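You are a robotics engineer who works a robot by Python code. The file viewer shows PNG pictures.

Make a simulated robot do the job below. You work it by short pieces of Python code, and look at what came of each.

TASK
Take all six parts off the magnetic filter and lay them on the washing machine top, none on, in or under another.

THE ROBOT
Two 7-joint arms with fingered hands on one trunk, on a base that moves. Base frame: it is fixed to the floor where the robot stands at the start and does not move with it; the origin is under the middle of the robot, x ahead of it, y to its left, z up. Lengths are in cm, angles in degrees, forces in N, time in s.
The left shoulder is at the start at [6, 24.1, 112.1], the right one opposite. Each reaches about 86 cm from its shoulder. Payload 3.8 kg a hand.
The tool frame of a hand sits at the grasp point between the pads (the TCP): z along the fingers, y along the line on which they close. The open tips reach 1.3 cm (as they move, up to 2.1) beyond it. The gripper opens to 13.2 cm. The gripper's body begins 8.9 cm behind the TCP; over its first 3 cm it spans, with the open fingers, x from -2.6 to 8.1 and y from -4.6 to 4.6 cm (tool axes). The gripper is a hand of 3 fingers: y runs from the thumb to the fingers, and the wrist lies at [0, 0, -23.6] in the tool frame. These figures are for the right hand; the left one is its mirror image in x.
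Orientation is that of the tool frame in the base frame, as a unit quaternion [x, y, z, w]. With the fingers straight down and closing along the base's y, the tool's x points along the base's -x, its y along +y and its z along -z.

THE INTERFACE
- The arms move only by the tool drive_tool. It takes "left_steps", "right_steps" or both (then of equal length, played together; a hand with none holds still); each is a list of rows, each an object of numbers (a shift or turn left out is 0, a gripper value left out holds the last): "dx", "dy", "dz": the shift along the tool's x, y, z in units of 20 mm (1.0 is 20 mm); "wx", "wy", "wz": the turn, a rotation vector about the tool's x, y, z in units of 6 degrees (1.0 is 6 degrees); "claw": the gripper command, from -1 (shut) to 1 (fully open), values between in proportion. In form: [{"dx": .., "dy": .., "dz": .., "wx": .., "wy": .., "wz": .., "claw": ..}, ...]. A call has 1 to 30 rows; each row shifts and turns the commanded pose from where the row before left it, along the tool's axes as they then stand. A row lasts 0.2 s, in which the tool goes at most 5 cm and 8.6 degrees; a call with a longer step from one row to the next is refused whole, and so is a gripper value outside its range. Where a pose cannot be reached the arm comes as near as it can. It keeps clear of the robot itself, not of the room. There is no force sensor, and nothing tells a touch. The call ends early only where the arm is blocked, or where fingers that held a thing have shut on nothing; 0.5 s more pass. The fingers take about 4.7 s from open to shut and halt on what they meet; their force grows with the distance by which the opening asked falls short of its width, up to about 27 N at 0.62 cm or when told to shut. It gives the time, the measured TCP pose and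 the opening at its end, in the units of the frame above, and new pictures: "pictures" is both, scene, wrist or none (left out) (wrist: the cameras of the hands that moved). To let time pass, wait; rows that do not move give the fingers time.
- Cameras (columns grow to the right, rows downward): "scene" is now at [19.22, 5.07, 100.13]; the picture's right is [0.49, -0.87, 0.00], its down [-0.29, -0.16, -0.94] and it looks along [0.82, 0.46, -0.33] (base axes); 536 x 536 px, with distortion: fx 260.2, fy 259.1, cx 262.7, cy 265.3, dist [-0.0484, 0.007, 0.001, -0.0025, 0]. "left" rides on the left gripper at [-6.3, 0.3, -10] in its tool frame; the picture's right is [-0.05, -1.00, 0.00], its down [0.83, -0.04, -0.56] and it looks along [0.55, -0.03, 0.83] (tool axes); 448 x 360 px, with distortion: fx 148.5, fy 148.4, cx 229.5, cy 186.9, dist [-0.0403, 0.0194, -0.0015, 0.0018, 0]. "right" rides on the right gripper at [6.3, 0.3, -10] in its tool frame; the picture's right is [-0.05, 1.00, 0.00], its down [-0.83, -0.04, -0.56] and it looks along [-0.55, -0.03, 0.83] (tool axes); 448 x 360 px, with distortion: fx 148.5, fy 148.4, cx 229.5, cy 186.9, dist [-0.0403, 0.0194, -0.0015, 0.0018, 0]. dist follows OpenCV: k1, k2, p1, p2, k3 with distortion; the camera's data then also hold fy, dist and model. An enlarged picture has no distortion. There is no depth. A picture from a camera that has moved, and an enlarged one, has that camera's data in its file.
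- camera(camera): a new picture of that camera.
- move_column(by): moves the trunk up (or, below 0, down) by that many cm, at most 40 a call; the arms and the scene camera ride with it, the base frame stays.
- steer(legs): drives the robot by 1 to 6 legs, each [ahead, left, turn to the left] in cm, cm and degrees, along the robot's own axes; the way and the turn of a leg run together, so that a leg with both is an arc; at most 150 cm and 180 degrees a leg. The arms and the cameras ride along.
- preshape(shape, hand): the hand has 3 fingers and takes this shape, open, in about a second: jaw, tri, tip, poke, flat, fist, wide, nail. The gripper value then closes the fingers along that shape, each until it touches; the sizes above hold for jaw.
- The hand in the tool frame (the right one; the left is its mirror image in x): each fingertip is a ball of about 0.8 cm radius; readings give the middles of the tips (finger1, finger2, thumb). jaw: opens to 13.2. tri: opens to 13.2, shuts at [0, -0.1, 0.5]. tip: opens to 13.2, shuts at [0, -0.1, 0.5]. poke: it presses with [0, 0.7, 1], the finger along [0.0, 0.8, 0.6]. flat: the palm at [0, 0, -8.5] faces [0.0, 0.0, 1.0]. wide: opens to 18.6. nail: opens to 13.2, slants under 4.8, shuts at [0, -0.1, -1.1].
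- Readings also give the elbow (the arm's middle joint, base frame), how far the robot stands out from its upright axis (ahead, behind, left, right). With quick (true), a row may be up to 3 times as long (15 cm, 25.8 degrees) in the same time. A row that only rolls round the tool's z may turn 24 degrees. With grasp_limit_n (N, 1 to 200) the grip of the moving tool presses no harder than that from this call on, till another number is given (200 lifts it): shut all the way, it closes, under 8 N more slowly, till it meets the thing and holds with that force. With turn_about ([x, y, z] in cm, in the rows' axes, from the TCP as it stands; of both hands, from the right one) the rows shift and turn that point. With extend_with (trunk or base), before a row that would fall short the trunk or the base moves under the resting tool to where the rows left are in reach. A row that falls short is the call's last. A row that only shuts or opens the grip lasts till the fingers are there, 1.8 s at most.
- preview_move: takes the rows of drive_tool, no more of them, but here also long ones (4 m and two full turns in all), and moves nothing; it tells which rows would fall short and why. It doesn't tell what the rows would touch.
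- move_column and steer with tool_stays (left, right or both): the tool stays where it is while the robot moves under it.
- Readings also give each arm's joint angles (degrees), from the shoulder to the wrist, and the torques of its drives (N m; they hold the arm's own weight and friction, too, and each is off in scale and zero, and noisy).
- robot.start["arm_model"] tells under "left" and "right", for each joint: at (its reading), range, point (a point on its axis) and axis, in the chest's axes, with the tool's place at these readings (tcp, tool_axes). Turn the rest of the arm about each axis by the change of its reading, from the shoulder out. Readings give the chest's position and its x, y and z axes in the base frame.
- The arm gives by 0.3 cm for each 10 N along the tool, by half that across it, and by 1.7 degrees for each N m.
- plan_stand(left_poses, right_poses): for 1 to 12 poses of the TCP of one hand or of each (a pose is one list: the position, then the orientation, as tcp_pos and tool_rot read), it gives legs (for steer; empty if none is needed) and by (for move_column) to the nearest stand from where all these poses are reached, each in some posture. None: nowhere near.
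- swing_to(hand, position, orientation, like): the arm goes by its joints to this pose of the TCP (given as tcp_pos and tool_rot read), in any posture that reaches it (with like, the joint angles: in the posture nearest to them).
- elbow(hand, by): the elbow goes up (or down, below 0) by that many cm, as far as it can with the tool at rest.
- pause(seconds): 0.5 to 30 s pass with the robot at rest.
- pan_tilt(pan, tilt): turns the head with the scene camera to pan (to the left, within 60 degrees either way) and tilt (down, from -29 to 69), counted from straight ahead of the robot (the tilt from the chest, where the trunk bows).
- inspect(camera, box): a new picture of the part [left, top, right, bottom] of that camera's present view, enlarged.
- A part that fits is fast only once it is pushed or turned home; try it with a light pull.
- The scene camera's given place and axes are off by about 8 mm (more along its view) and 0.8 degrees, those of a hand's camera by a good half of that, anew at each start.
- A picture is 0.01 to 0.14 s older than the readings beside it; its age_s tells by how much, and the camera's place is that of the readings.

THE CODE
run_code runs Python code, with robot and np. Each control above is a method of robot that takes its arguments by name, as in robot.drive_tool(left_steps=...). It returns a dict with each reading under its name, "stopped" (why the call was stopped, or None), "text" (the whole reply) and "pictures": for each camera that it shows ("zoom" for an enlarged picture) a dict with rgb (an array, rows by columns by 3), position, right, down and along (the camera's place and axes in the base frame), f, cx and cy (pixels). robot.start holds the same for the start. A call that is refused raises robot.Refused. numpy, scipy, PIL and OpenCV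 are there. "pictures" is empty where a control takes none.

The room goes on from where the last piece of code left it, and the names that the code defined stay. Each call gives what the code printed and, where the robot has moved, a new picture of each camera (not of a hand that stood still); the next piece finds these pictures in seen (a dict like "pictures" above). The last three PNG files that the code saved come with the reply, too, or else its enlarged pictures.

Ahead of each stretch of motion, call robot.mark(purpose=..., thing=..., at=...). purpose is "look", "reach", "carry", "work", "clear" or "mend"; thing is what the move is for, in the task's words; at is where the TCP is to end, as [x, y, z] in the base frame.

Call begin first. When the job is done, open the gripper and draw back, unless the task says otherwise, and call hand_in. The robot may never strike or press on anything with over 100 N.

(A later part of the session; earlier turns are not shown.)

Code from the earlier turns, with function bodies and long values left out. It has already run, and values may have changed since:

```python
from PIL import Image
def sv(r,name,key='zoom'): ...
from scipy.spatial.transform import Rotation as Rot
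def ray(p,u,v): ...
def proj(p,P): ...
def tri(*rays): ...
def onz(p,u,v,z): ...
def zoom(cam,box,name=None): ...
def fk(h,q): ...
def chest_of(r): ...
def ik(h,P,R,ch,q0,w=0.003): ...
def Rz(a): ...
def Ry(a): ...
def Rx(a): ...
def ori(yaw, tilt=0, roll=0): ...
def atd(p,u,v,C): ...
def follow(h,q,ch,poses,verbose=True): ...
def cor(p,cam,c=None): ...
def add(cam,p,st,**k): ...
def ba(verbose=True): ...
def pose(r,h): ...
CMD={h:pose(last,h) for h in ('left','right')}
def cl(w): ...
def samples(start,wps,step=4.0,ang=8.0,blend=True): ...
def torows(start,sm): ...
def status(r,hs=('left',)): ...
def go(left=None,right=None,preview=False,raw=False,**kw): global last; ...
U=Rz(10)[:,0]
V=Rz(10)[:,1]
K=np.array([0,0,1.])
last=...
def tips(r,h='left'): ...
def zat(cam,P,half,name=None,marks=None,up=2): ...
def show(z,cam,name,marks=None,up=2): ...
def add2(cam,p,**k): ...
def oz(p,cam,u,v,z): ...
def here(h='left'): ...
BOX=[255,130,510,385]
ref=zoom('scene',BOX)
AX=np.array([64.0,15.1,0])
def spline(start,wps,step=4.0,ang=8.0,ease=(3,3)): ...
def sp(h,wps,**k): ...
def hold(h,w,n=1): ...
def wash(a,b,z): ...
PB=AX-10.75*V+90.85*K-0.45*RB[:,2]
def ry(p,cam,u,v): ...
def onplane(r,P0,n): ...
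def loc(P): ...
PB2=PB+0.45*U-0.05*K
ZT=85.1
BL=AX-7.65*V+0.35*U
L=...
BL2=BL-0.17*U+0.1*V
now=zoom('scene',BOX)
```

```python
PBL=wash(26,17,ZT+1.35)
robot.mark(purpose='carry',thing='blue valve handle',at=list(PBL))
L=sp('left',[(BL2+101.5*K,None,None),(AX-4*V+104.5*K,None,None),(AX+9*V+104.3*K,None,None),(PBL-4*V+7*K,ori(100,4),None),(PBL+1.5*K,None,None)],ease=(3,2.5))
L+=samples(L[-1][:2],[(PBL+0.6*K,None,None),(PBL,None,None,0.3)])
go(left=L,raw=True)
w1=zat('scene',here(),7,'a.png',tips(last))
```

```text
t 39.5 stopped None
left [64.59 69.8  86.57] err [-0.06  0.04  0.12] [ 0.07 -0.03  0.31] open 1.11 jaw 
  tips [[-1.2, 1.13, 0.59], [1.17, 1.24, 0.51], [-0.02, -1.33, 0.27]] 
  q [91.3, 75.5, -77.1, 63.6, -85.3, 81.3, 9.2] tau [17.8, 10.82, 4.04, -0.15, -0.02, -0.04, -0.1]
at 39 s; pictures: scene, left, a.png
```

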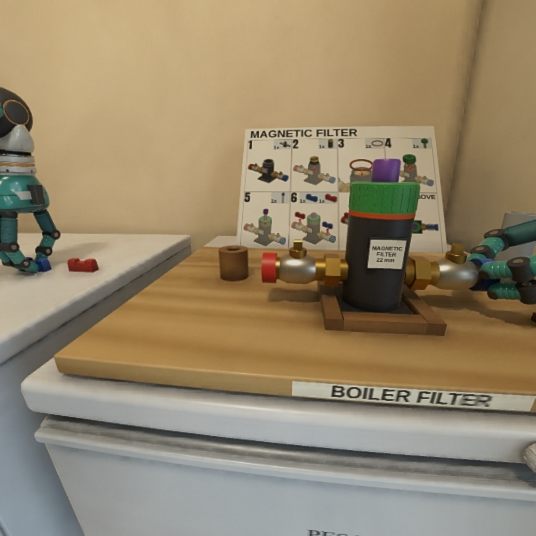

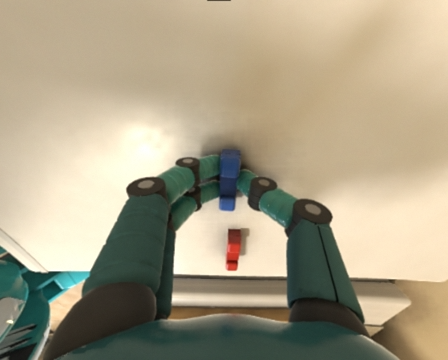

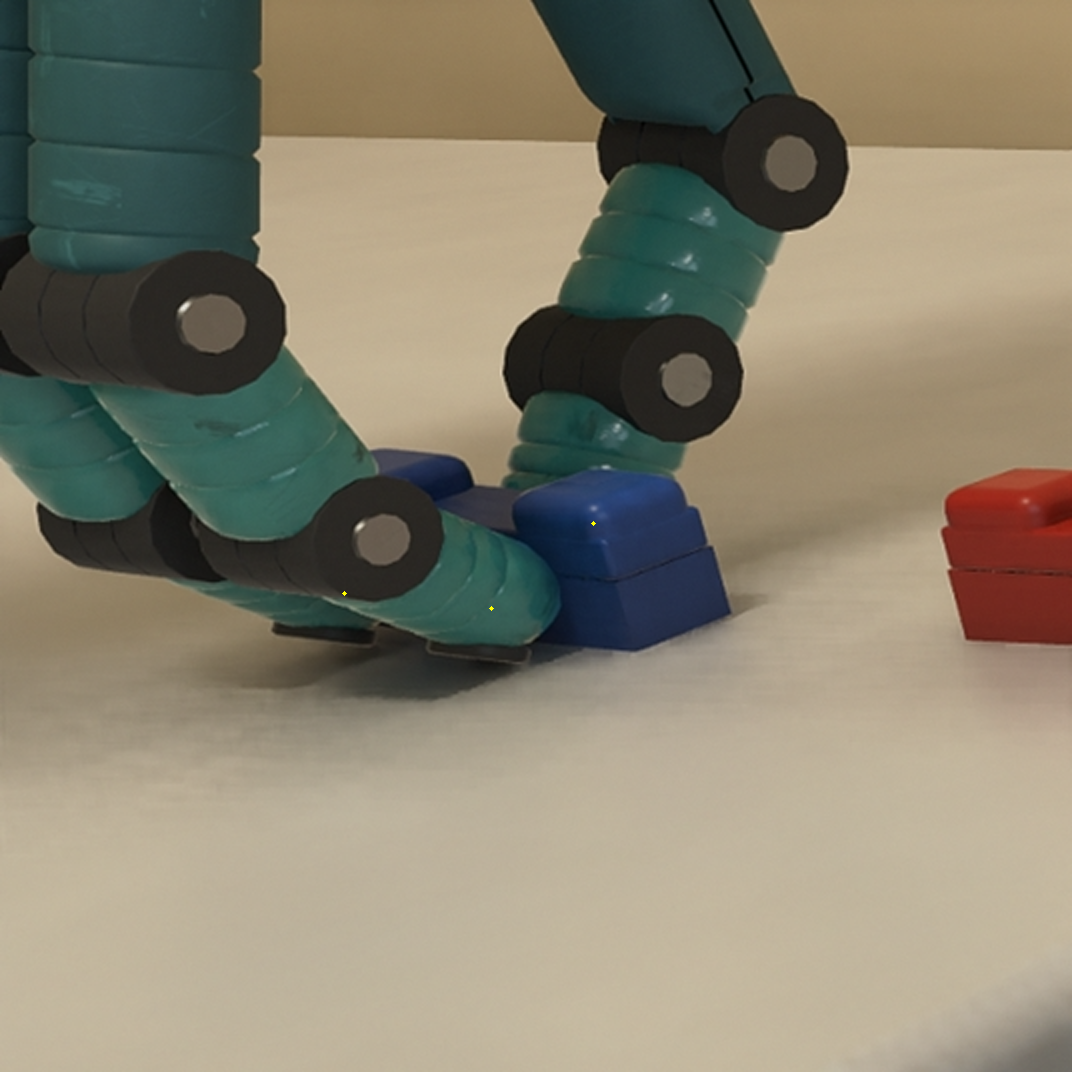

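```python
robot.mark(purpose='clear',thing='blue valve handle',at=list(here()+7*K-4*V))
go(left=[(here(),None,3.3)])
go(left=sp('left',[(here()+3.5*K,None,None),(here()+8*K-5*V,ori(100,-5),None)],ease=(2,1.5)),raw=True)
robot.mark(purpose='reach',thing='magnet',at=list(AX+101*K))
last=robot.preshape(shape='tip',hand='left');status(last)
w1=zat('scene',here()+3*K,12,'a.png',tips(last))
ch=chest_of(last)
follow('left',np.array(last['left_joint angles']),ch,[('knob',AX+101*K,ori(100,-45)),('up',AX+112*K,ori(100,-45)),('lay',wash(18,32,86.7),ori(100,41)),('cap',AX+98.7*K,ori(100,-45)),('lay',wash(10,30,88.5),ori(100,40))]);
```

```text
t 41.0 stopped None
left [64.6  69.79 86.62] err [-0.05  0.03  0.17] [ 0.07 -0.03  0.39] open 3.49 jaw 
  tips [[-1.18, 2.35, 0.52], [1.18, 2.93, 0.44], [-0.03, -2.49, 0.43]] 
  q [91.3, 75.5, -77.1, 63.5, -85.3, 81.4, 9.2] tau [18.28, 10.27, 3.81, -0.34, -0.02, 0.14, -0.08]
t 42.3 stopped None
left [65.48 64.79 94.51] err [-0.04 -0.04  0.06] [ 0.12 -0.05 -0.17] open 3.24 jaw 
  tips [[-1.18, 2.35, 0.52], [1.18, 2.5, 0.63], [-0.03, -2.49, 0.43]] 
  q [97.0, 77.3, -71.9, 65.1, -77.8, 90.1, 10.3] tau [18.79, 10.19, 4.31, -0.06, 0.14, 0.09, -0.06]
t 43.2 stopped None
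left [65.47 64.81 94.53] err [-0.05 -0.02  0.08] [ 0.11  0.11 -0.17] open 13.0 tip 
  tips [[-1.22, 7.18, 0.61], [1.13, 7.2, 0.6], [0.0, -7.39, 0.48]] 
  q [97.0, 77.3, -71.9, 65.1, -77.8, 90.1, 10.3] tau [18.85, 9.6, 4.33, 0.16, 0.06, 0.02, -0.06]
   knob [101.  55. -66. 105. -70.  52.  67.] 0.0 [ 44.  56. 115.]
   up [112.  56. -60.  99. -62.  63.  69.] 0.0 [ 45.  55. 120.]
   lay [  92.   88.  -94.   84. -118.   79.   27.] 0.0 [ 30.  67. 117.]
   cap [101.  56. -70. 105. -70.  49.  65.] 0.0 [ 44.  56. 115.]
   lay [  92.  101.  -93.  106. -119.   83.   34.] 0.0 [ 23.  68. 120.]
at 43 s; pictures: scene, left, a.png
```

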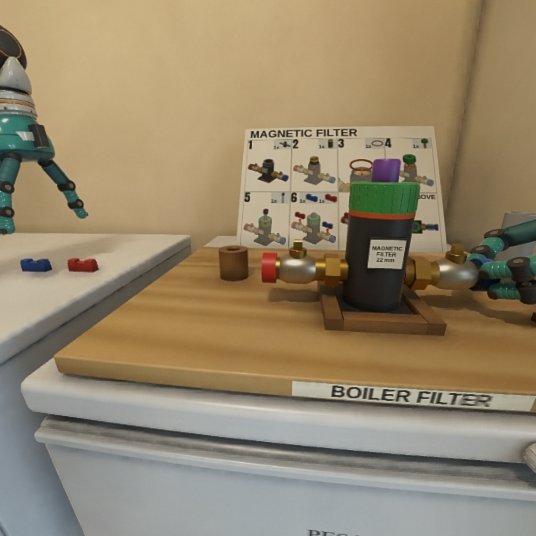

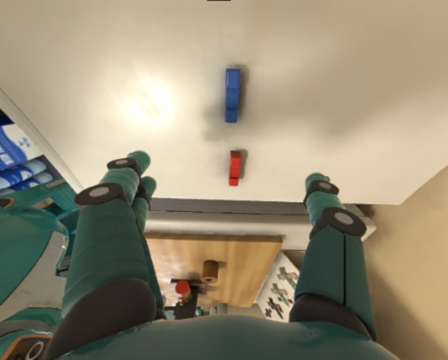

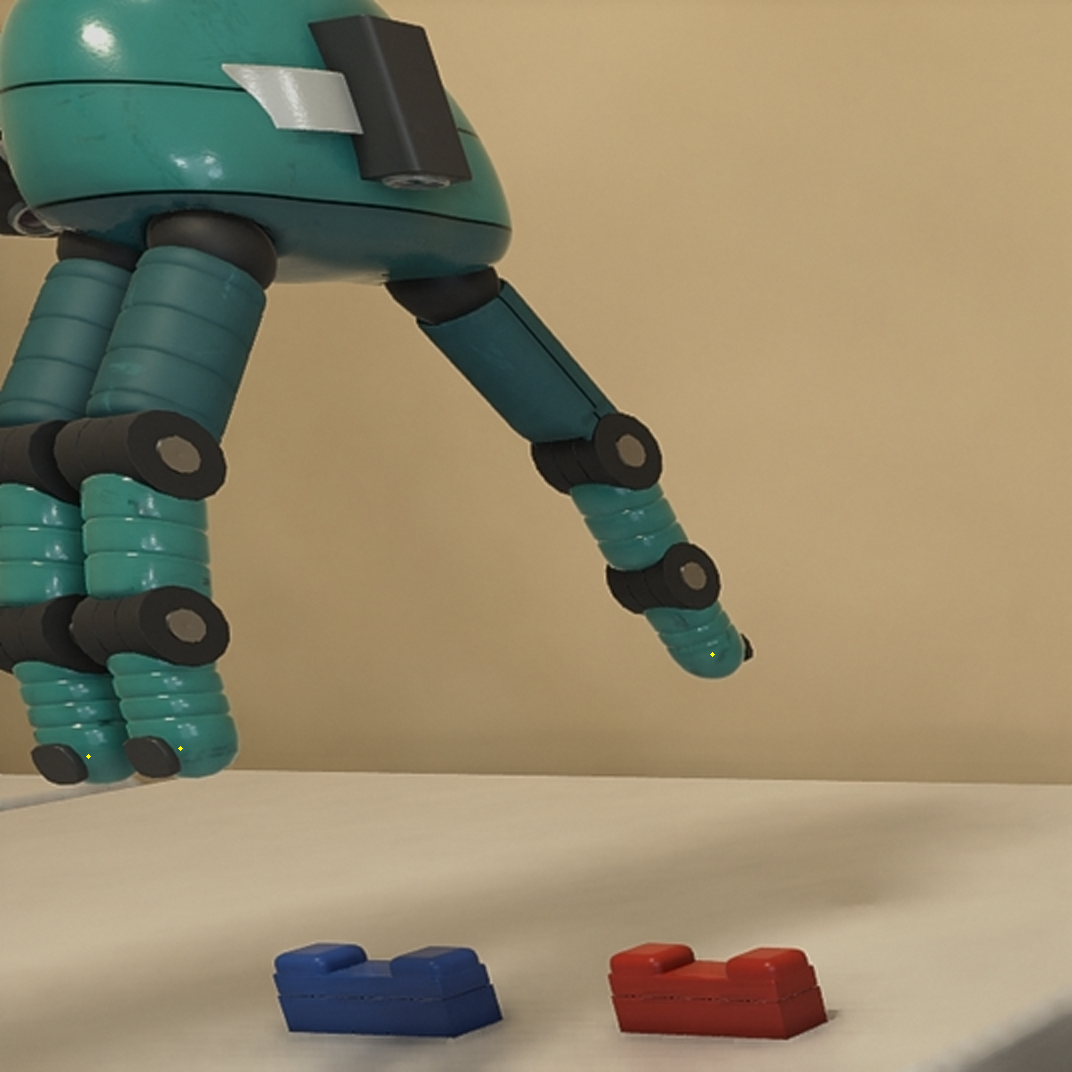

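```python
RM=ori(100,-15);PM=AX+0.1*U+101.0*K-0.5*RM[:,2]
L=sp('left',[(PM+16*V+4*K,ori(100,-13),4.2),(PM+2.5*V+4*K,RM,None),(PM+2.3*K,RM,None)],step=3.6,ease=(2,2.5))
go(left=L,raw=True)
w1=zat('scene',AX+101*K,6,'a.png',tips(last));w2=zat('left',AX+101*K,5,'b.png',np.vstack([tips(last),AX+101.7*K]));w3=zat('right',AX+101*K,7,'c.png',tips(last))
```

```text
t 47.1 stopped None
left [ 64.15  15.24 103.78] err [ 0.07 -0.   -0.  ] [0.06 0.12 0.21] open 4.13 tip 
  tips [[-1.27, 2.89, 0.45], [1.19, 2.95, 0.53], [0.0, -3.05, 0.36]] 
  q [119.3, 41.3, -70.9, 89.7, -72.4, 82.7, 76.3] tau [21.26, 7.43, 4.97, -0.13, -0.01, -0.19, -0.1]
at 47 s; pictures: scene, left, a.png, b.png, c.png
```

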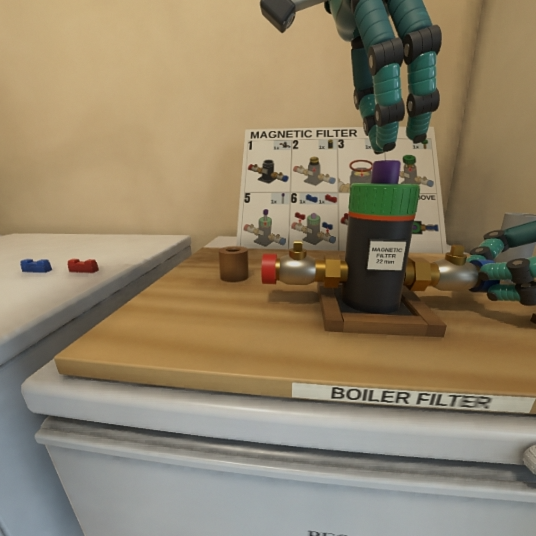

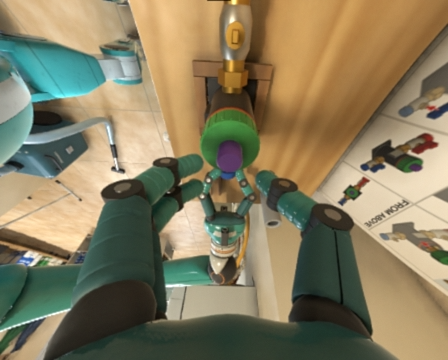

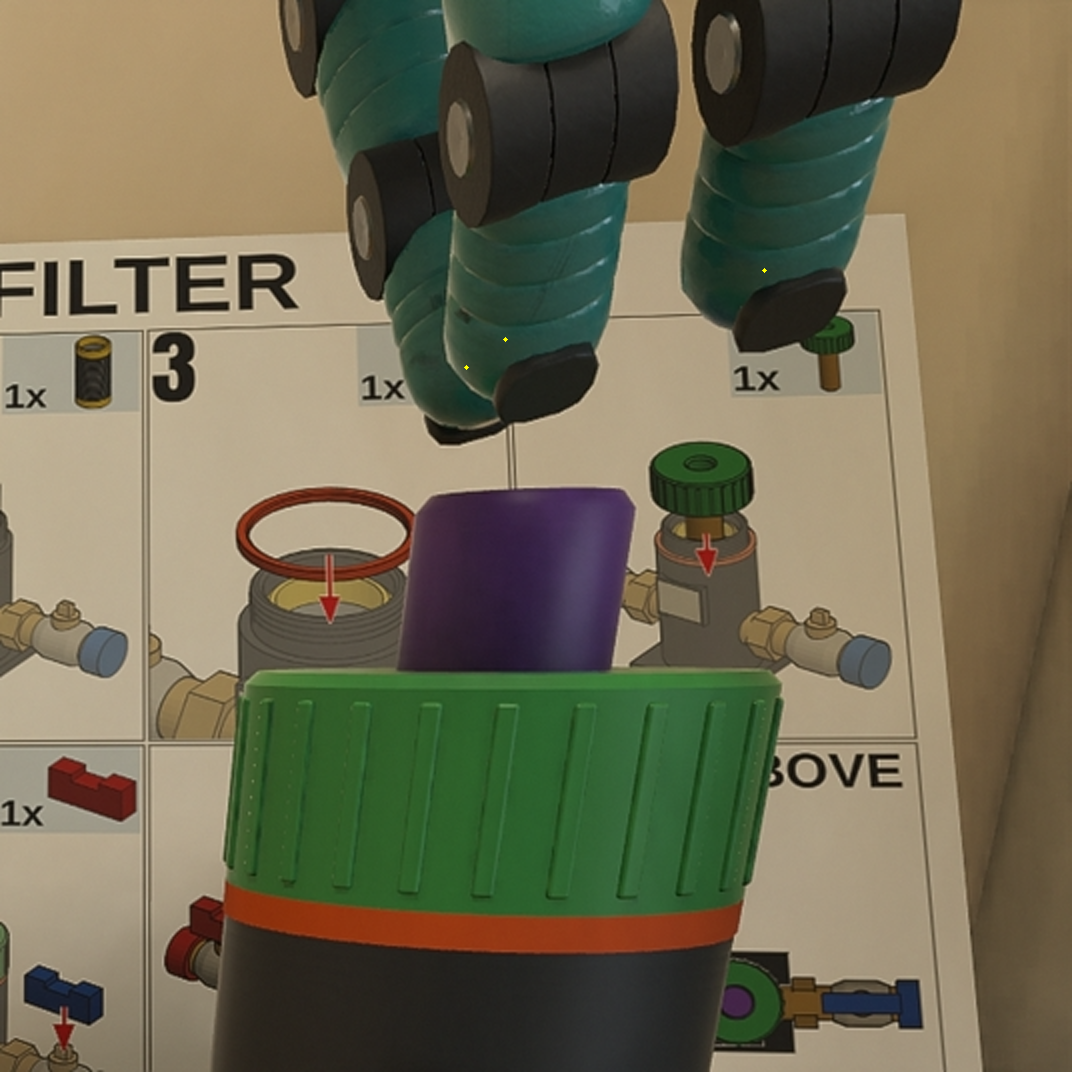

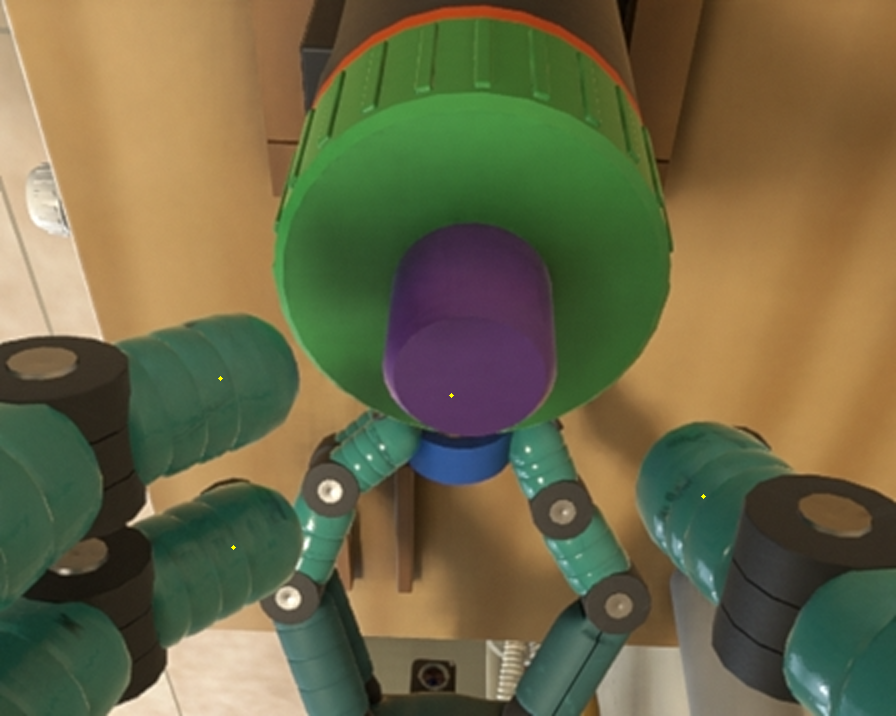

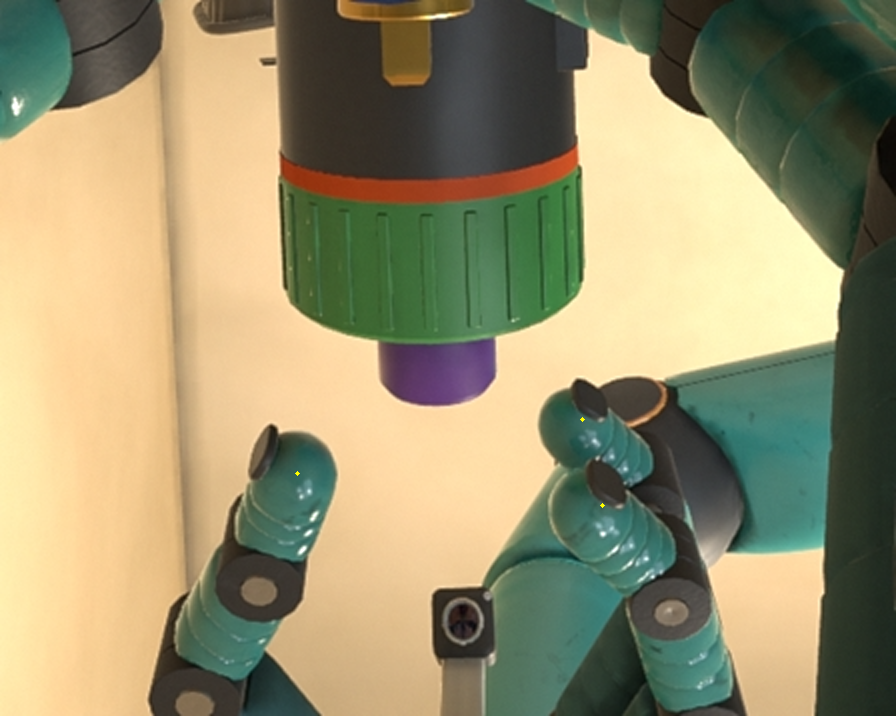

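```python
P,e=tri(ry(w1,'scene',524,494),ry(w2,'left',469,379));print(loc(P),e)
print(loc(onplane(ry(w1,'scene',508,671),AX,U)),loc(onplane(ry(w1,'scene',524,494),AX,U)))
def circ(p,cam,uvs,z):
    Q=np.array([loc(oz(p,cam,*q,z))[:2] for q in uvs]);s=np.linalg.lstsq(np.c_[2*Q,np.ones(len(Q))],(Q**2).sum(1),rcond=None)[0]
    return s[:2],round(float(np.sqrt(s[2]+s[:2]@s[:2])),2)
print(circ(w2,'left',[(478,94),(275,265),(670,270),(320,372),(620,380)],99.6))
```

```text
[  0.21   0.07 101.61] [0.12, 0.12]
[ 0.   -0.06 99.68] [  0.     0.03 101.68]
(array([0.25, 0.26]), 2.91)
at 47 s; pictures: none, as the robot has not moved
```

```python
PM=AX+0.25*U+0.05*V+100.92*K-0.47*RM[:,2]
go(left=[(PM,None,3.2,1.0),(PM,None,0)])
robot.mark(purpose='work',thing='magnet',at=list(PM+10*K))
go(left=[(here()+1.0*K,None,None,0.25)])
status(last,['right'])
now=zoom('scene',BOX);Image.fromarray(np.hstack([ref['rgb'],now['rgb']])).save('a.png')
w1=zat('scene',AX+101*K,6,'b.png');w2=zat('left',AX+101*K,5,'c.png')
```

```text
t 49.3 stopped None
left [ 64.31  15.3  101.46] err [ 0.09 -0.01  0.09] [0.06 0.12 0.21] open 1.76 tip 
  tips [[-1.21, 1.56, 0.45], [1.22, 1.57, 0.46], [0.02, -1.42, 0.34]] 
  q [117.1, 41.2, -72.0, 91.0, -74.4, 80.6, 76.4] tau [22.59, 6.16, 5.27, -0.33, 0.23, -0.12, -0.12]
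t 50.5 stopped None
left [ 64.27  15.27 102.36] err [ 0.05 -0.04 -0.01] [0.06 0.12 0.21] open 1.81 tip 
  tips [[-1.21, 1.56, 0.45], [1.22, 1.57, 0.46], [0.02, -1.42, 0.34]] 
  q [118.0, 41.2, -71.5, 90.3, -73.6, 81.6, 76.2] tau [23.44, 7.79, 5.35, -0.49, 0.12, -0.16, -0.09]
t 50.5 stopped None
right [66.3   4.15 91.  ] err [-0.08 -0.06  0.08] [0.15 0.03 0.03] open 2.76 jaw 
  tips [[1.14, 1.98, 0.35], [-1.18, 1.96, 0.55], [0.07, -2.22, 0.37]] 
  q [51.7, 70.7, -32.7, 99.2, 129.3, -61.4, -161.0] tau [6.08, 11.12, 6.74, -0.38, -0.26, 0.0, 0.31]
at 51 s; pictures: scene, left, a.png, b.png, c.png
```

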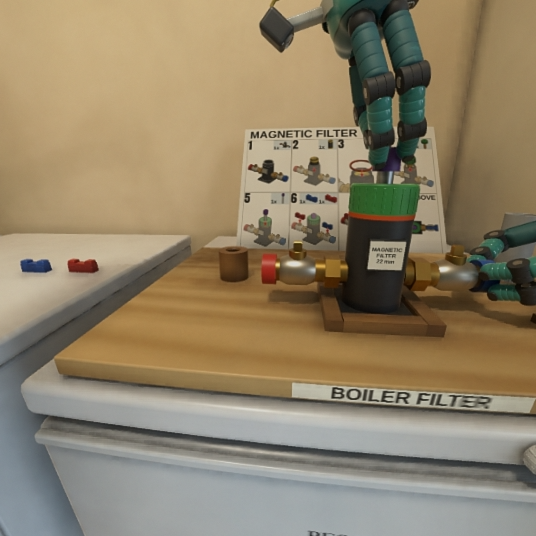

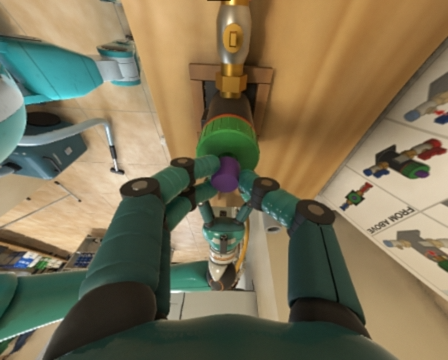

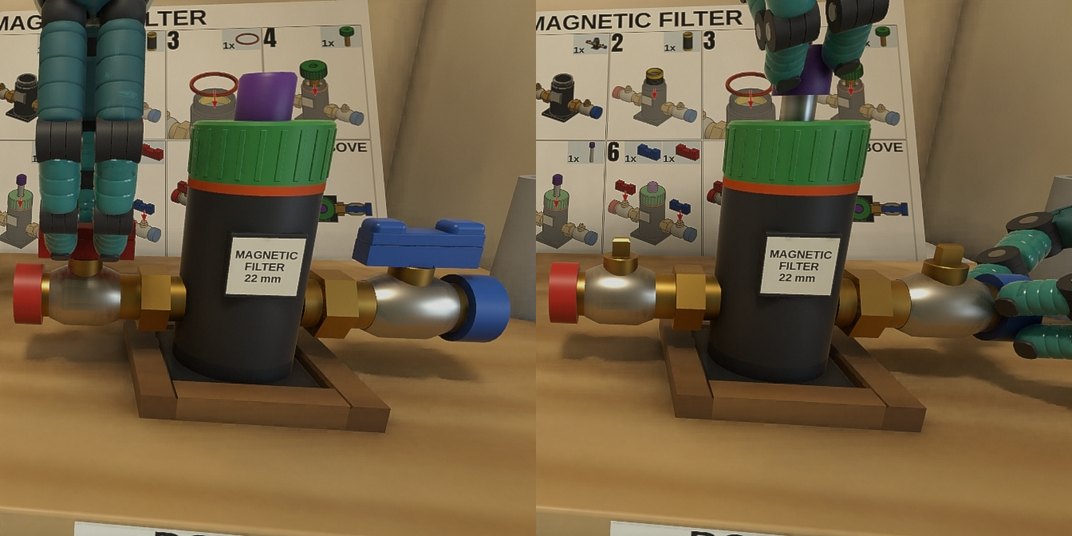

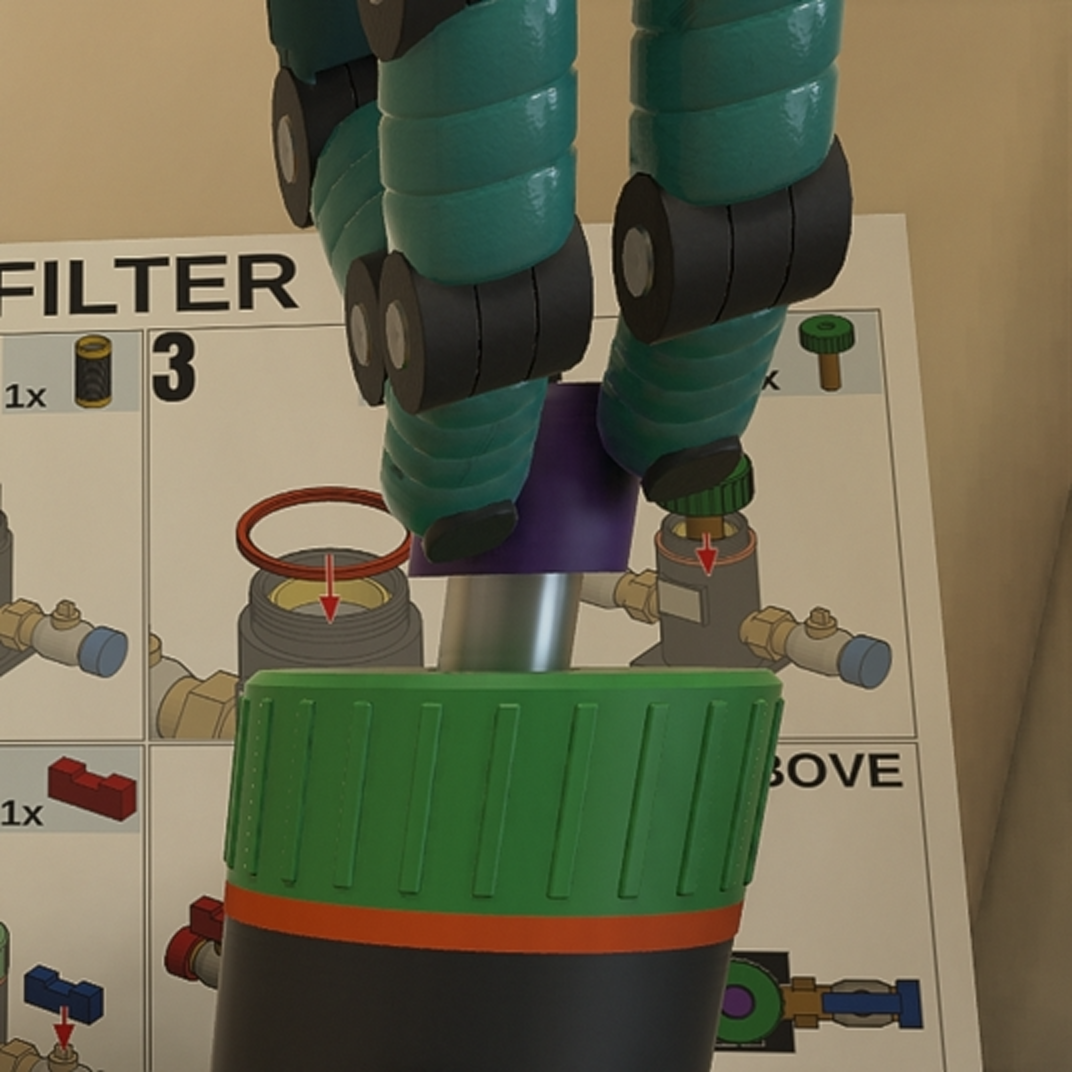

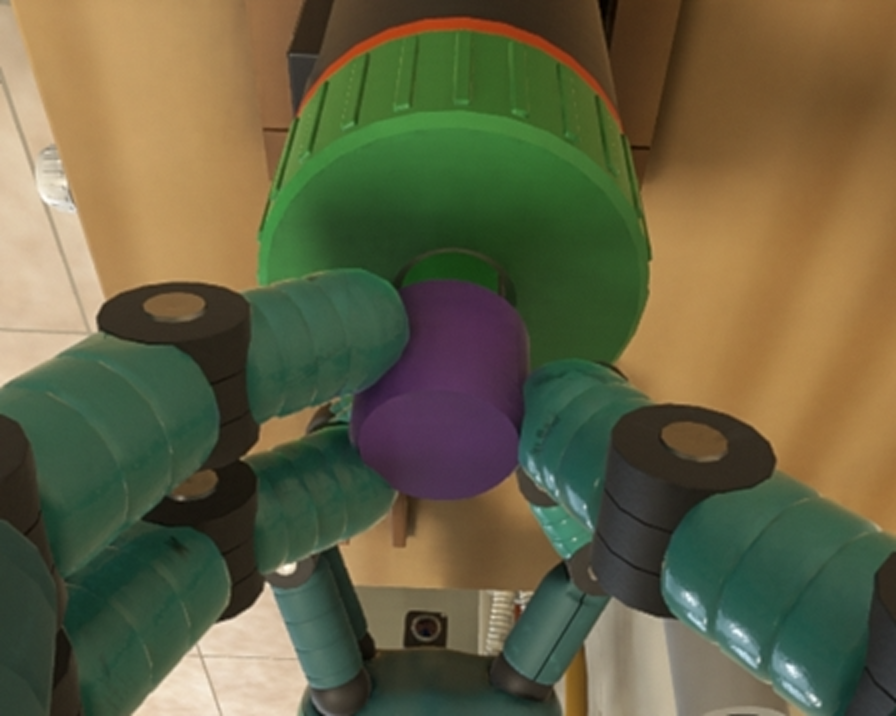

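```python
go(left=sp('left',[(here()+9.5*K,None,None)],step=1.4,ease=(2,2)),raw=True)
w1=zat('scene',AX+105.5*K,8,'a.png',tips(last));w2=zat('left',AX+108*K,6,'b.png');w3=zat('right',AX+106*K,9,'c.png',tips(last))
```

```text
t 52.5 stopped None
left [ 64.27  15.16 111.95] err [ 0.05 -0.15  0.08] [0.06 0.12 0.21] open 1.82 tip 
  tips [[-1.21, 1.56, 0.45], [1.22, 1.57, 0.46], [0.02, -1.42, 0.34]] 
  q [126.3, 40.4, -67.2, 81.6, -67.2, 90.9, 73.9] tau [22.42, 7.59, 4.66, -0.56, 0.08, -0.19, -0.04]
at 53 s; pictures: scene, left, a.png, b.png, c.png
```

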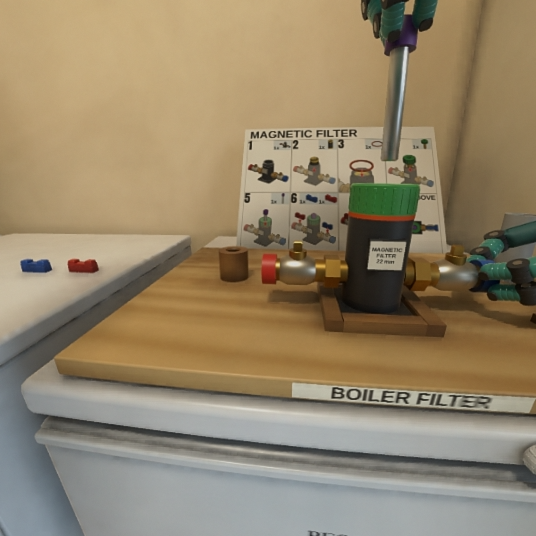

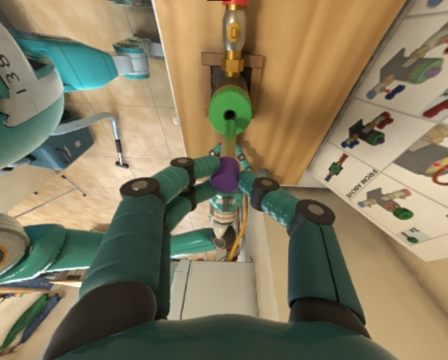

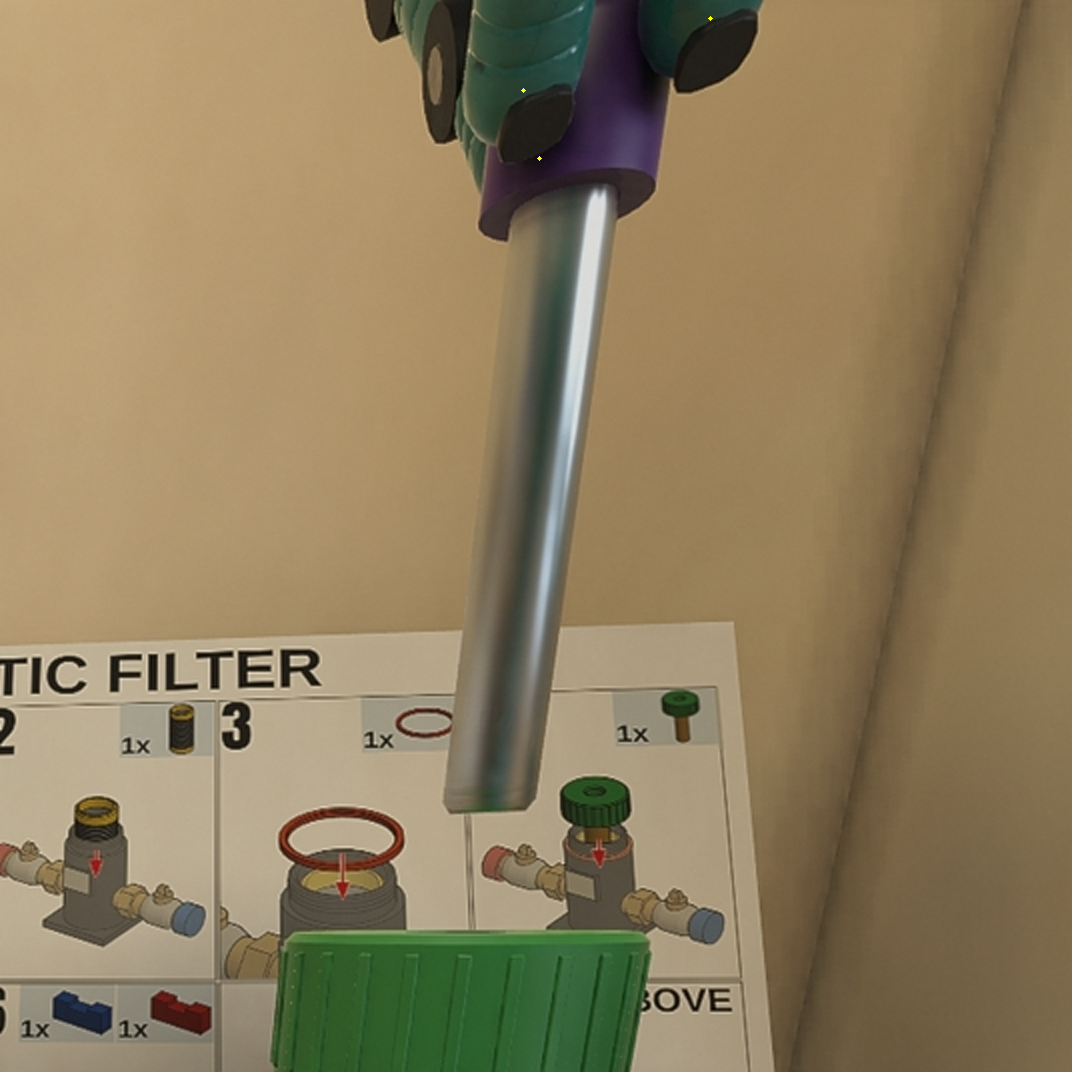

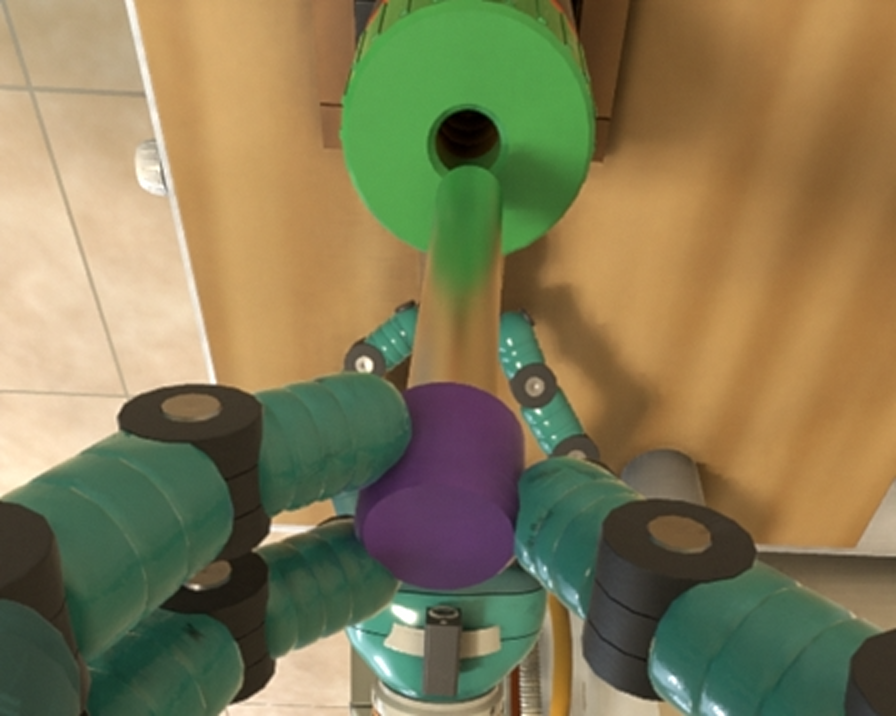

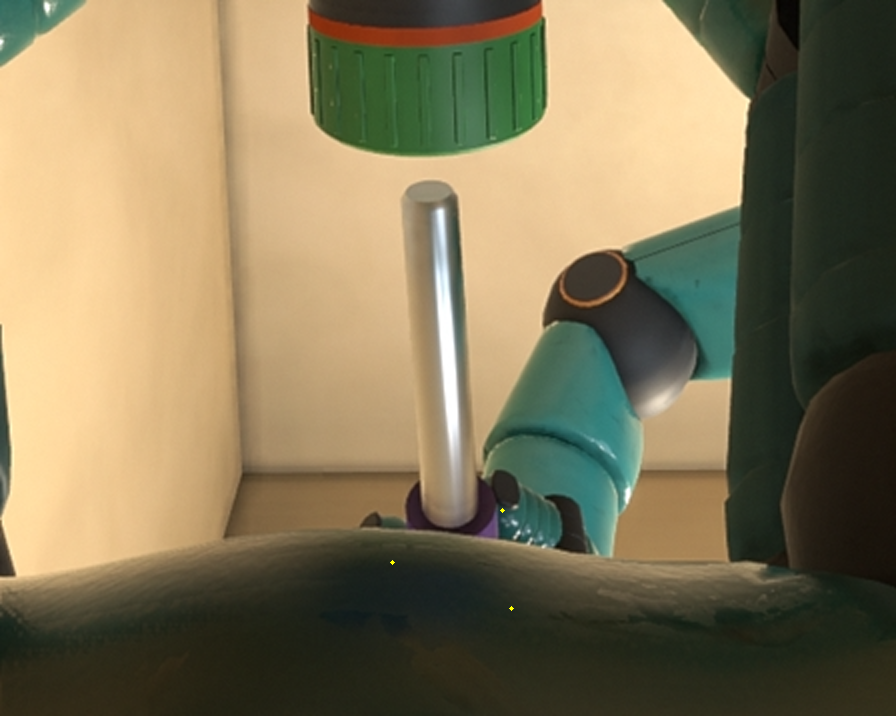

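```python
tipP,e=tri(ry(w1,'scene',489,811),ry(w3,'right',430,191));print(loc(tipP),e)
kb,e=tri(ry(w1,'scene',566,205),ry(w3,'right',451,511));print(loc(kb),e)
Pc,Rc=CMD['left'];tipT=Rc.T@(tipP-Pc);kbT=Rc.T@(kb-Pc);dT=(tipT-kbT)/np.linalg.norm(tipT-kbT);print(tipT,kbT,dT)
HP={'f1':([-1.21,1.56,.45],.85),'f2':([1.22,1.57,.46],.85),'th':([0,-1.45,.34],.85),'f2d':([1.22,3.2,-.9],1.0),'f2m':([1.22,4.6,-3.8],1.15),'thd':([0,-2.9,-1.2],1.0),'thm':([0,-4.4,-4],1.15),'box':([4.6,-1.3,-9.7],0),'palm':([1.5,-3.3,-10.5],1.4),'wrist':([0,0,-23.6],5)}
def clear(R,extra={}): return {n:round(float((R@np.array(p))[2]-r),2) for n,(p,r) in {**HP,**extra}.items()}
for t in (66,68,70):
  for ro in (-15,0,15):
    R=ori(80,t);R=Rot.from_rotvec(R@dT*np.radians(ro)).as_matrix()@R
    print(t,ro,clear(R,{'rod':(tipT,.72),'knob':(kbT,1.2)}))
```

```text
[  0.34  -0.28 101.65] [0.07, 0.07]
[  0.09  -0.1  110.3 ] [0.05, 0.05]
[-2.21 -0.09  9.99] [-0.14  0.16  1.59] [-0.24 -0.03  0.97]
66 -15 {'f1': -0.37, 'f2': -2.51, 'th': -0.62, 'f2d': -2.52, 'f2m': -1.85, 'thd': 0.22, 'thm': 1.59, 'box': 0.23, 'palm': 2.38, 'wrist': 4.57, 'rod': -2.81, 'knob': -1.76}
66 0 {'f1': 0.07, 'f2': -2.15, 'th': -0.99, 'f2d': -1.75, 'f2m': -0.72, 'thd': -0.51, 'thm': 0.48, 'box': -0.26, 'palm': 1.5, 'wrist': 4.6, 'rod': -2.76, 'knob': -1.72}
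66 15 {'f1': 0.44, 'f2': -1.71, 'th': -1.35, 'f2d': -0.91, 'f2m': 0.43, 'thd': -1.27, 'thm': -0.7, 'box': -0.6, 'palm': 0.55, 'wrist': 4.25, 'rod': -2.7, 'knob': -1.66}
68 -15 {'f1': -0.34, 'f2': -2.51, 'th': -0.61, 'f2d': -2.57, 'f2m': -2.0, 'thd': 0.19, 'thm': 1.47, 'box': -0.15, 'palm': 2.03, 'wrist': 3.82, 'rod': -2.46, 'knob': -1.71}
68 0 {'f1': 0.1, 'f2': -2.15, 'th': -0.98, 'f2d': -1.79, 'f2m': -0.86, 'thd': -0.55, 'thm': 0.35, 'box': -0.63, 'palm': 1.14, 'wrist': 3.84, 'rod': -2.41, 'knob': -1.67}
68 15 {'f1': 0.47, 'f2': -1.71, 'th': -1.34, 'f2d': -0.95, 'f2m': 0.3, 'thd': -1.31, 'thm': -0.84, 'box': -0.97, 'palm': 0.18, 'wrist': 3.48, 'rod': -2.35, 'knob': -1.6}
70 -15 {'f1': -0.31, 'f2': -2.51, 'th': -0.59, 'f2d': -2.62, 'f2m': -2.14, 'thd': 0.15, 'thm': 1.35, 'box': -0.52, 'palm': 1.67, 'wrist': 3.05, 'rod': -2.1, 'knob': -1.66}
70 0 {'f1': 0.13, 'f2': -2.15, 'th': -0.97, 'f2d': -1.84, 'f2m': -1.0, 'thd': -0.59, 'thm': 0.22, 'box': -1.0, 'palm': 0.78, 'wrist': 3.07, 'rod': -2.06, 'knob': -1.61}
70 15 {'f1': 0.5, 'f2': -1.71, 'th': -1.33, 'f2d': -0.99, 'f2m': 0.17, 'thd': -1.35, 'thm': -0.97, 'box': -1.35, 'palm': -0.18, 'wrist': 2.71, 'rod': -2.0, 'knob': -1.55}
at 53 s; pictures: none, as the robot has not moved
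```

```python
RL=ori(80,70);RL=Rot.from_rotvec(RL@dT*np.radians(15)).as_matrix()@RL
PL=wash(18,33,ZT+2.0)
L=sp('left',[(here()+8*V-1*U,ori(98,-3),None),(PL-10*V+10*K,Rot.from_rotvec(0.12*Rot.from_matrix(RM@RL.T).as_rotvec()).as_matrix()@RL,None),(PL+2.5*K,RL,None)],step=3.6,ang=7,ease=(3,3))
go(left=L,raw=True,preview=True)
robot.mark(purpose='carry',thing='magnet',at=list(PL))
robot.pan_tilt(pan=24,tilt=19)
go(left=L,raw=True)
Pc,Rc=pose(last,'left');mk=np.vstack([tips(last),Pc+Rc@tipT,Pc+Rc@kbT])
w1=zat('scene',here(),9,'a.png',mk);w2=zat('left',Pc+Rc@tipT*.4,8,'b.png',mk)
```

```text
23 rows every row is in reach
left fingertips at the last pose, as now bent (base frame): [[52.9, 85.1, 91.0], [52.1, 84.5, 88.8], [55.4, 84.1, 89.1]]
t 58.8 stopped None
left [53.92 84.16 89.64] err [-0.08  0.04  0.04] [ 0.05 -0.03  0.05] open 1.75 tip 
  tips [[-1.19, 1.54, 0.43], [1.22, 1.57, 0.46], [0.02, -1.42, 0.34]] 
  q [107.4, 85.1, -127.3, 100.1, -148.9, 84.2, 33.1] tau [15.65, 6.34, 3.46, -0.74, -0.51, 0.68, -0.12]
at 59 s; pictures: scene, left, a.png, b.png
```

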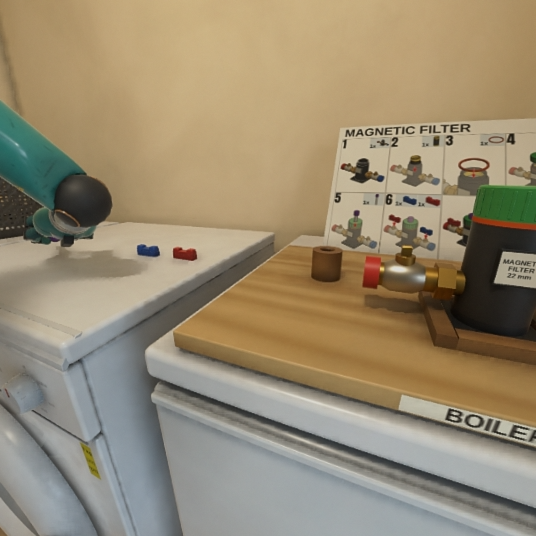

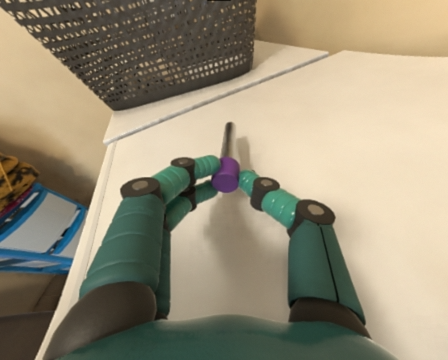

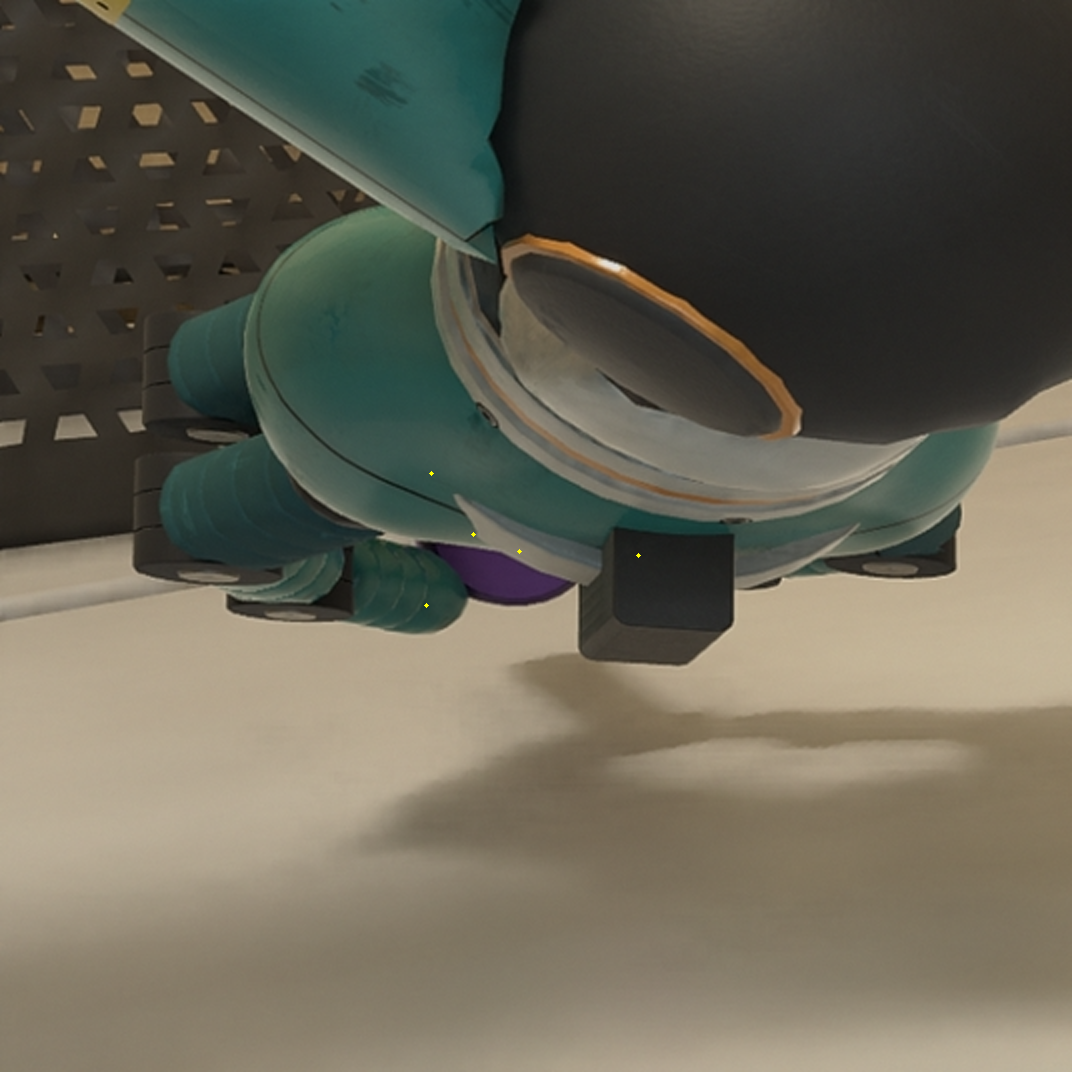

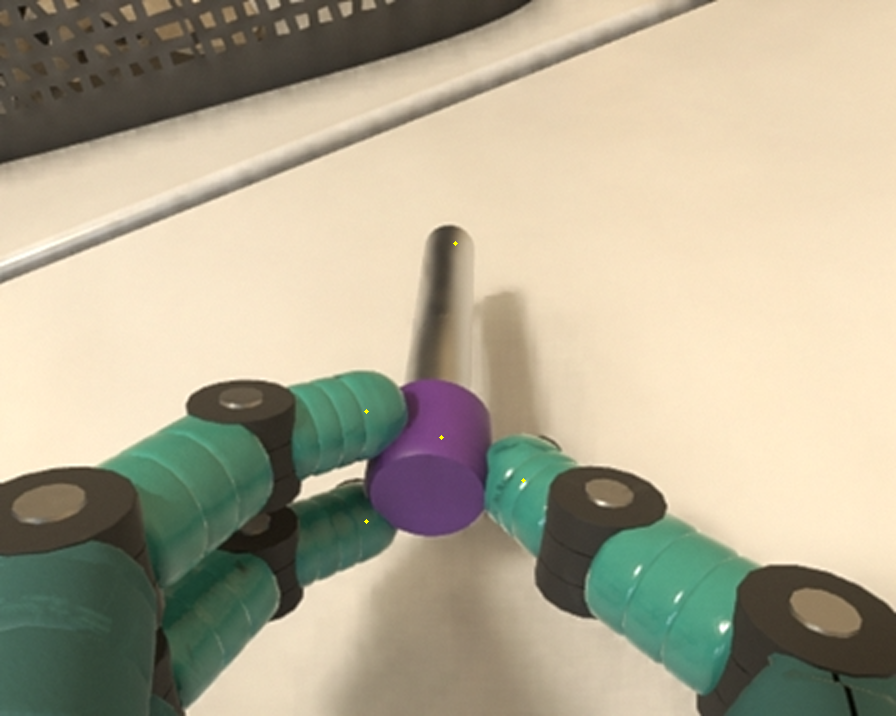

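```python
go(left=[(PL+0.6*K,None,None,1.0),(PL-0.15*K,None,None,0.25)])
Pc,Rc=pose(last,'left');mk=np.vstack([tips(last),Pc+Rc@tipT,Pc+Rc@kbT])
w1=zat('scene',here(),9,'a.png',mk);w2=zat('left',Pc+Rc@tipT*.4,8,'b.png',mk)
```

```text
t 60.1 stopped None
left [53.94 83.95 87.01] err [-0.06 -0.17  0.06] [-0.07 -0.14  0.08] open 1.75 tip 
  tips [[-1.19, 1.54, 0.43], [1.22, 1.57, 0.46], [0.02, -1.42, 0.34]] 
  q [103.4, 81.9, -126.9, 97.3, -149.1, 83.1, 36.3] tau [15.09, 6.89, 2.99, -0.79, -0.53, 0.76, -0.05]
at 60 s; pictures: scene, left, a.png, b.png
```

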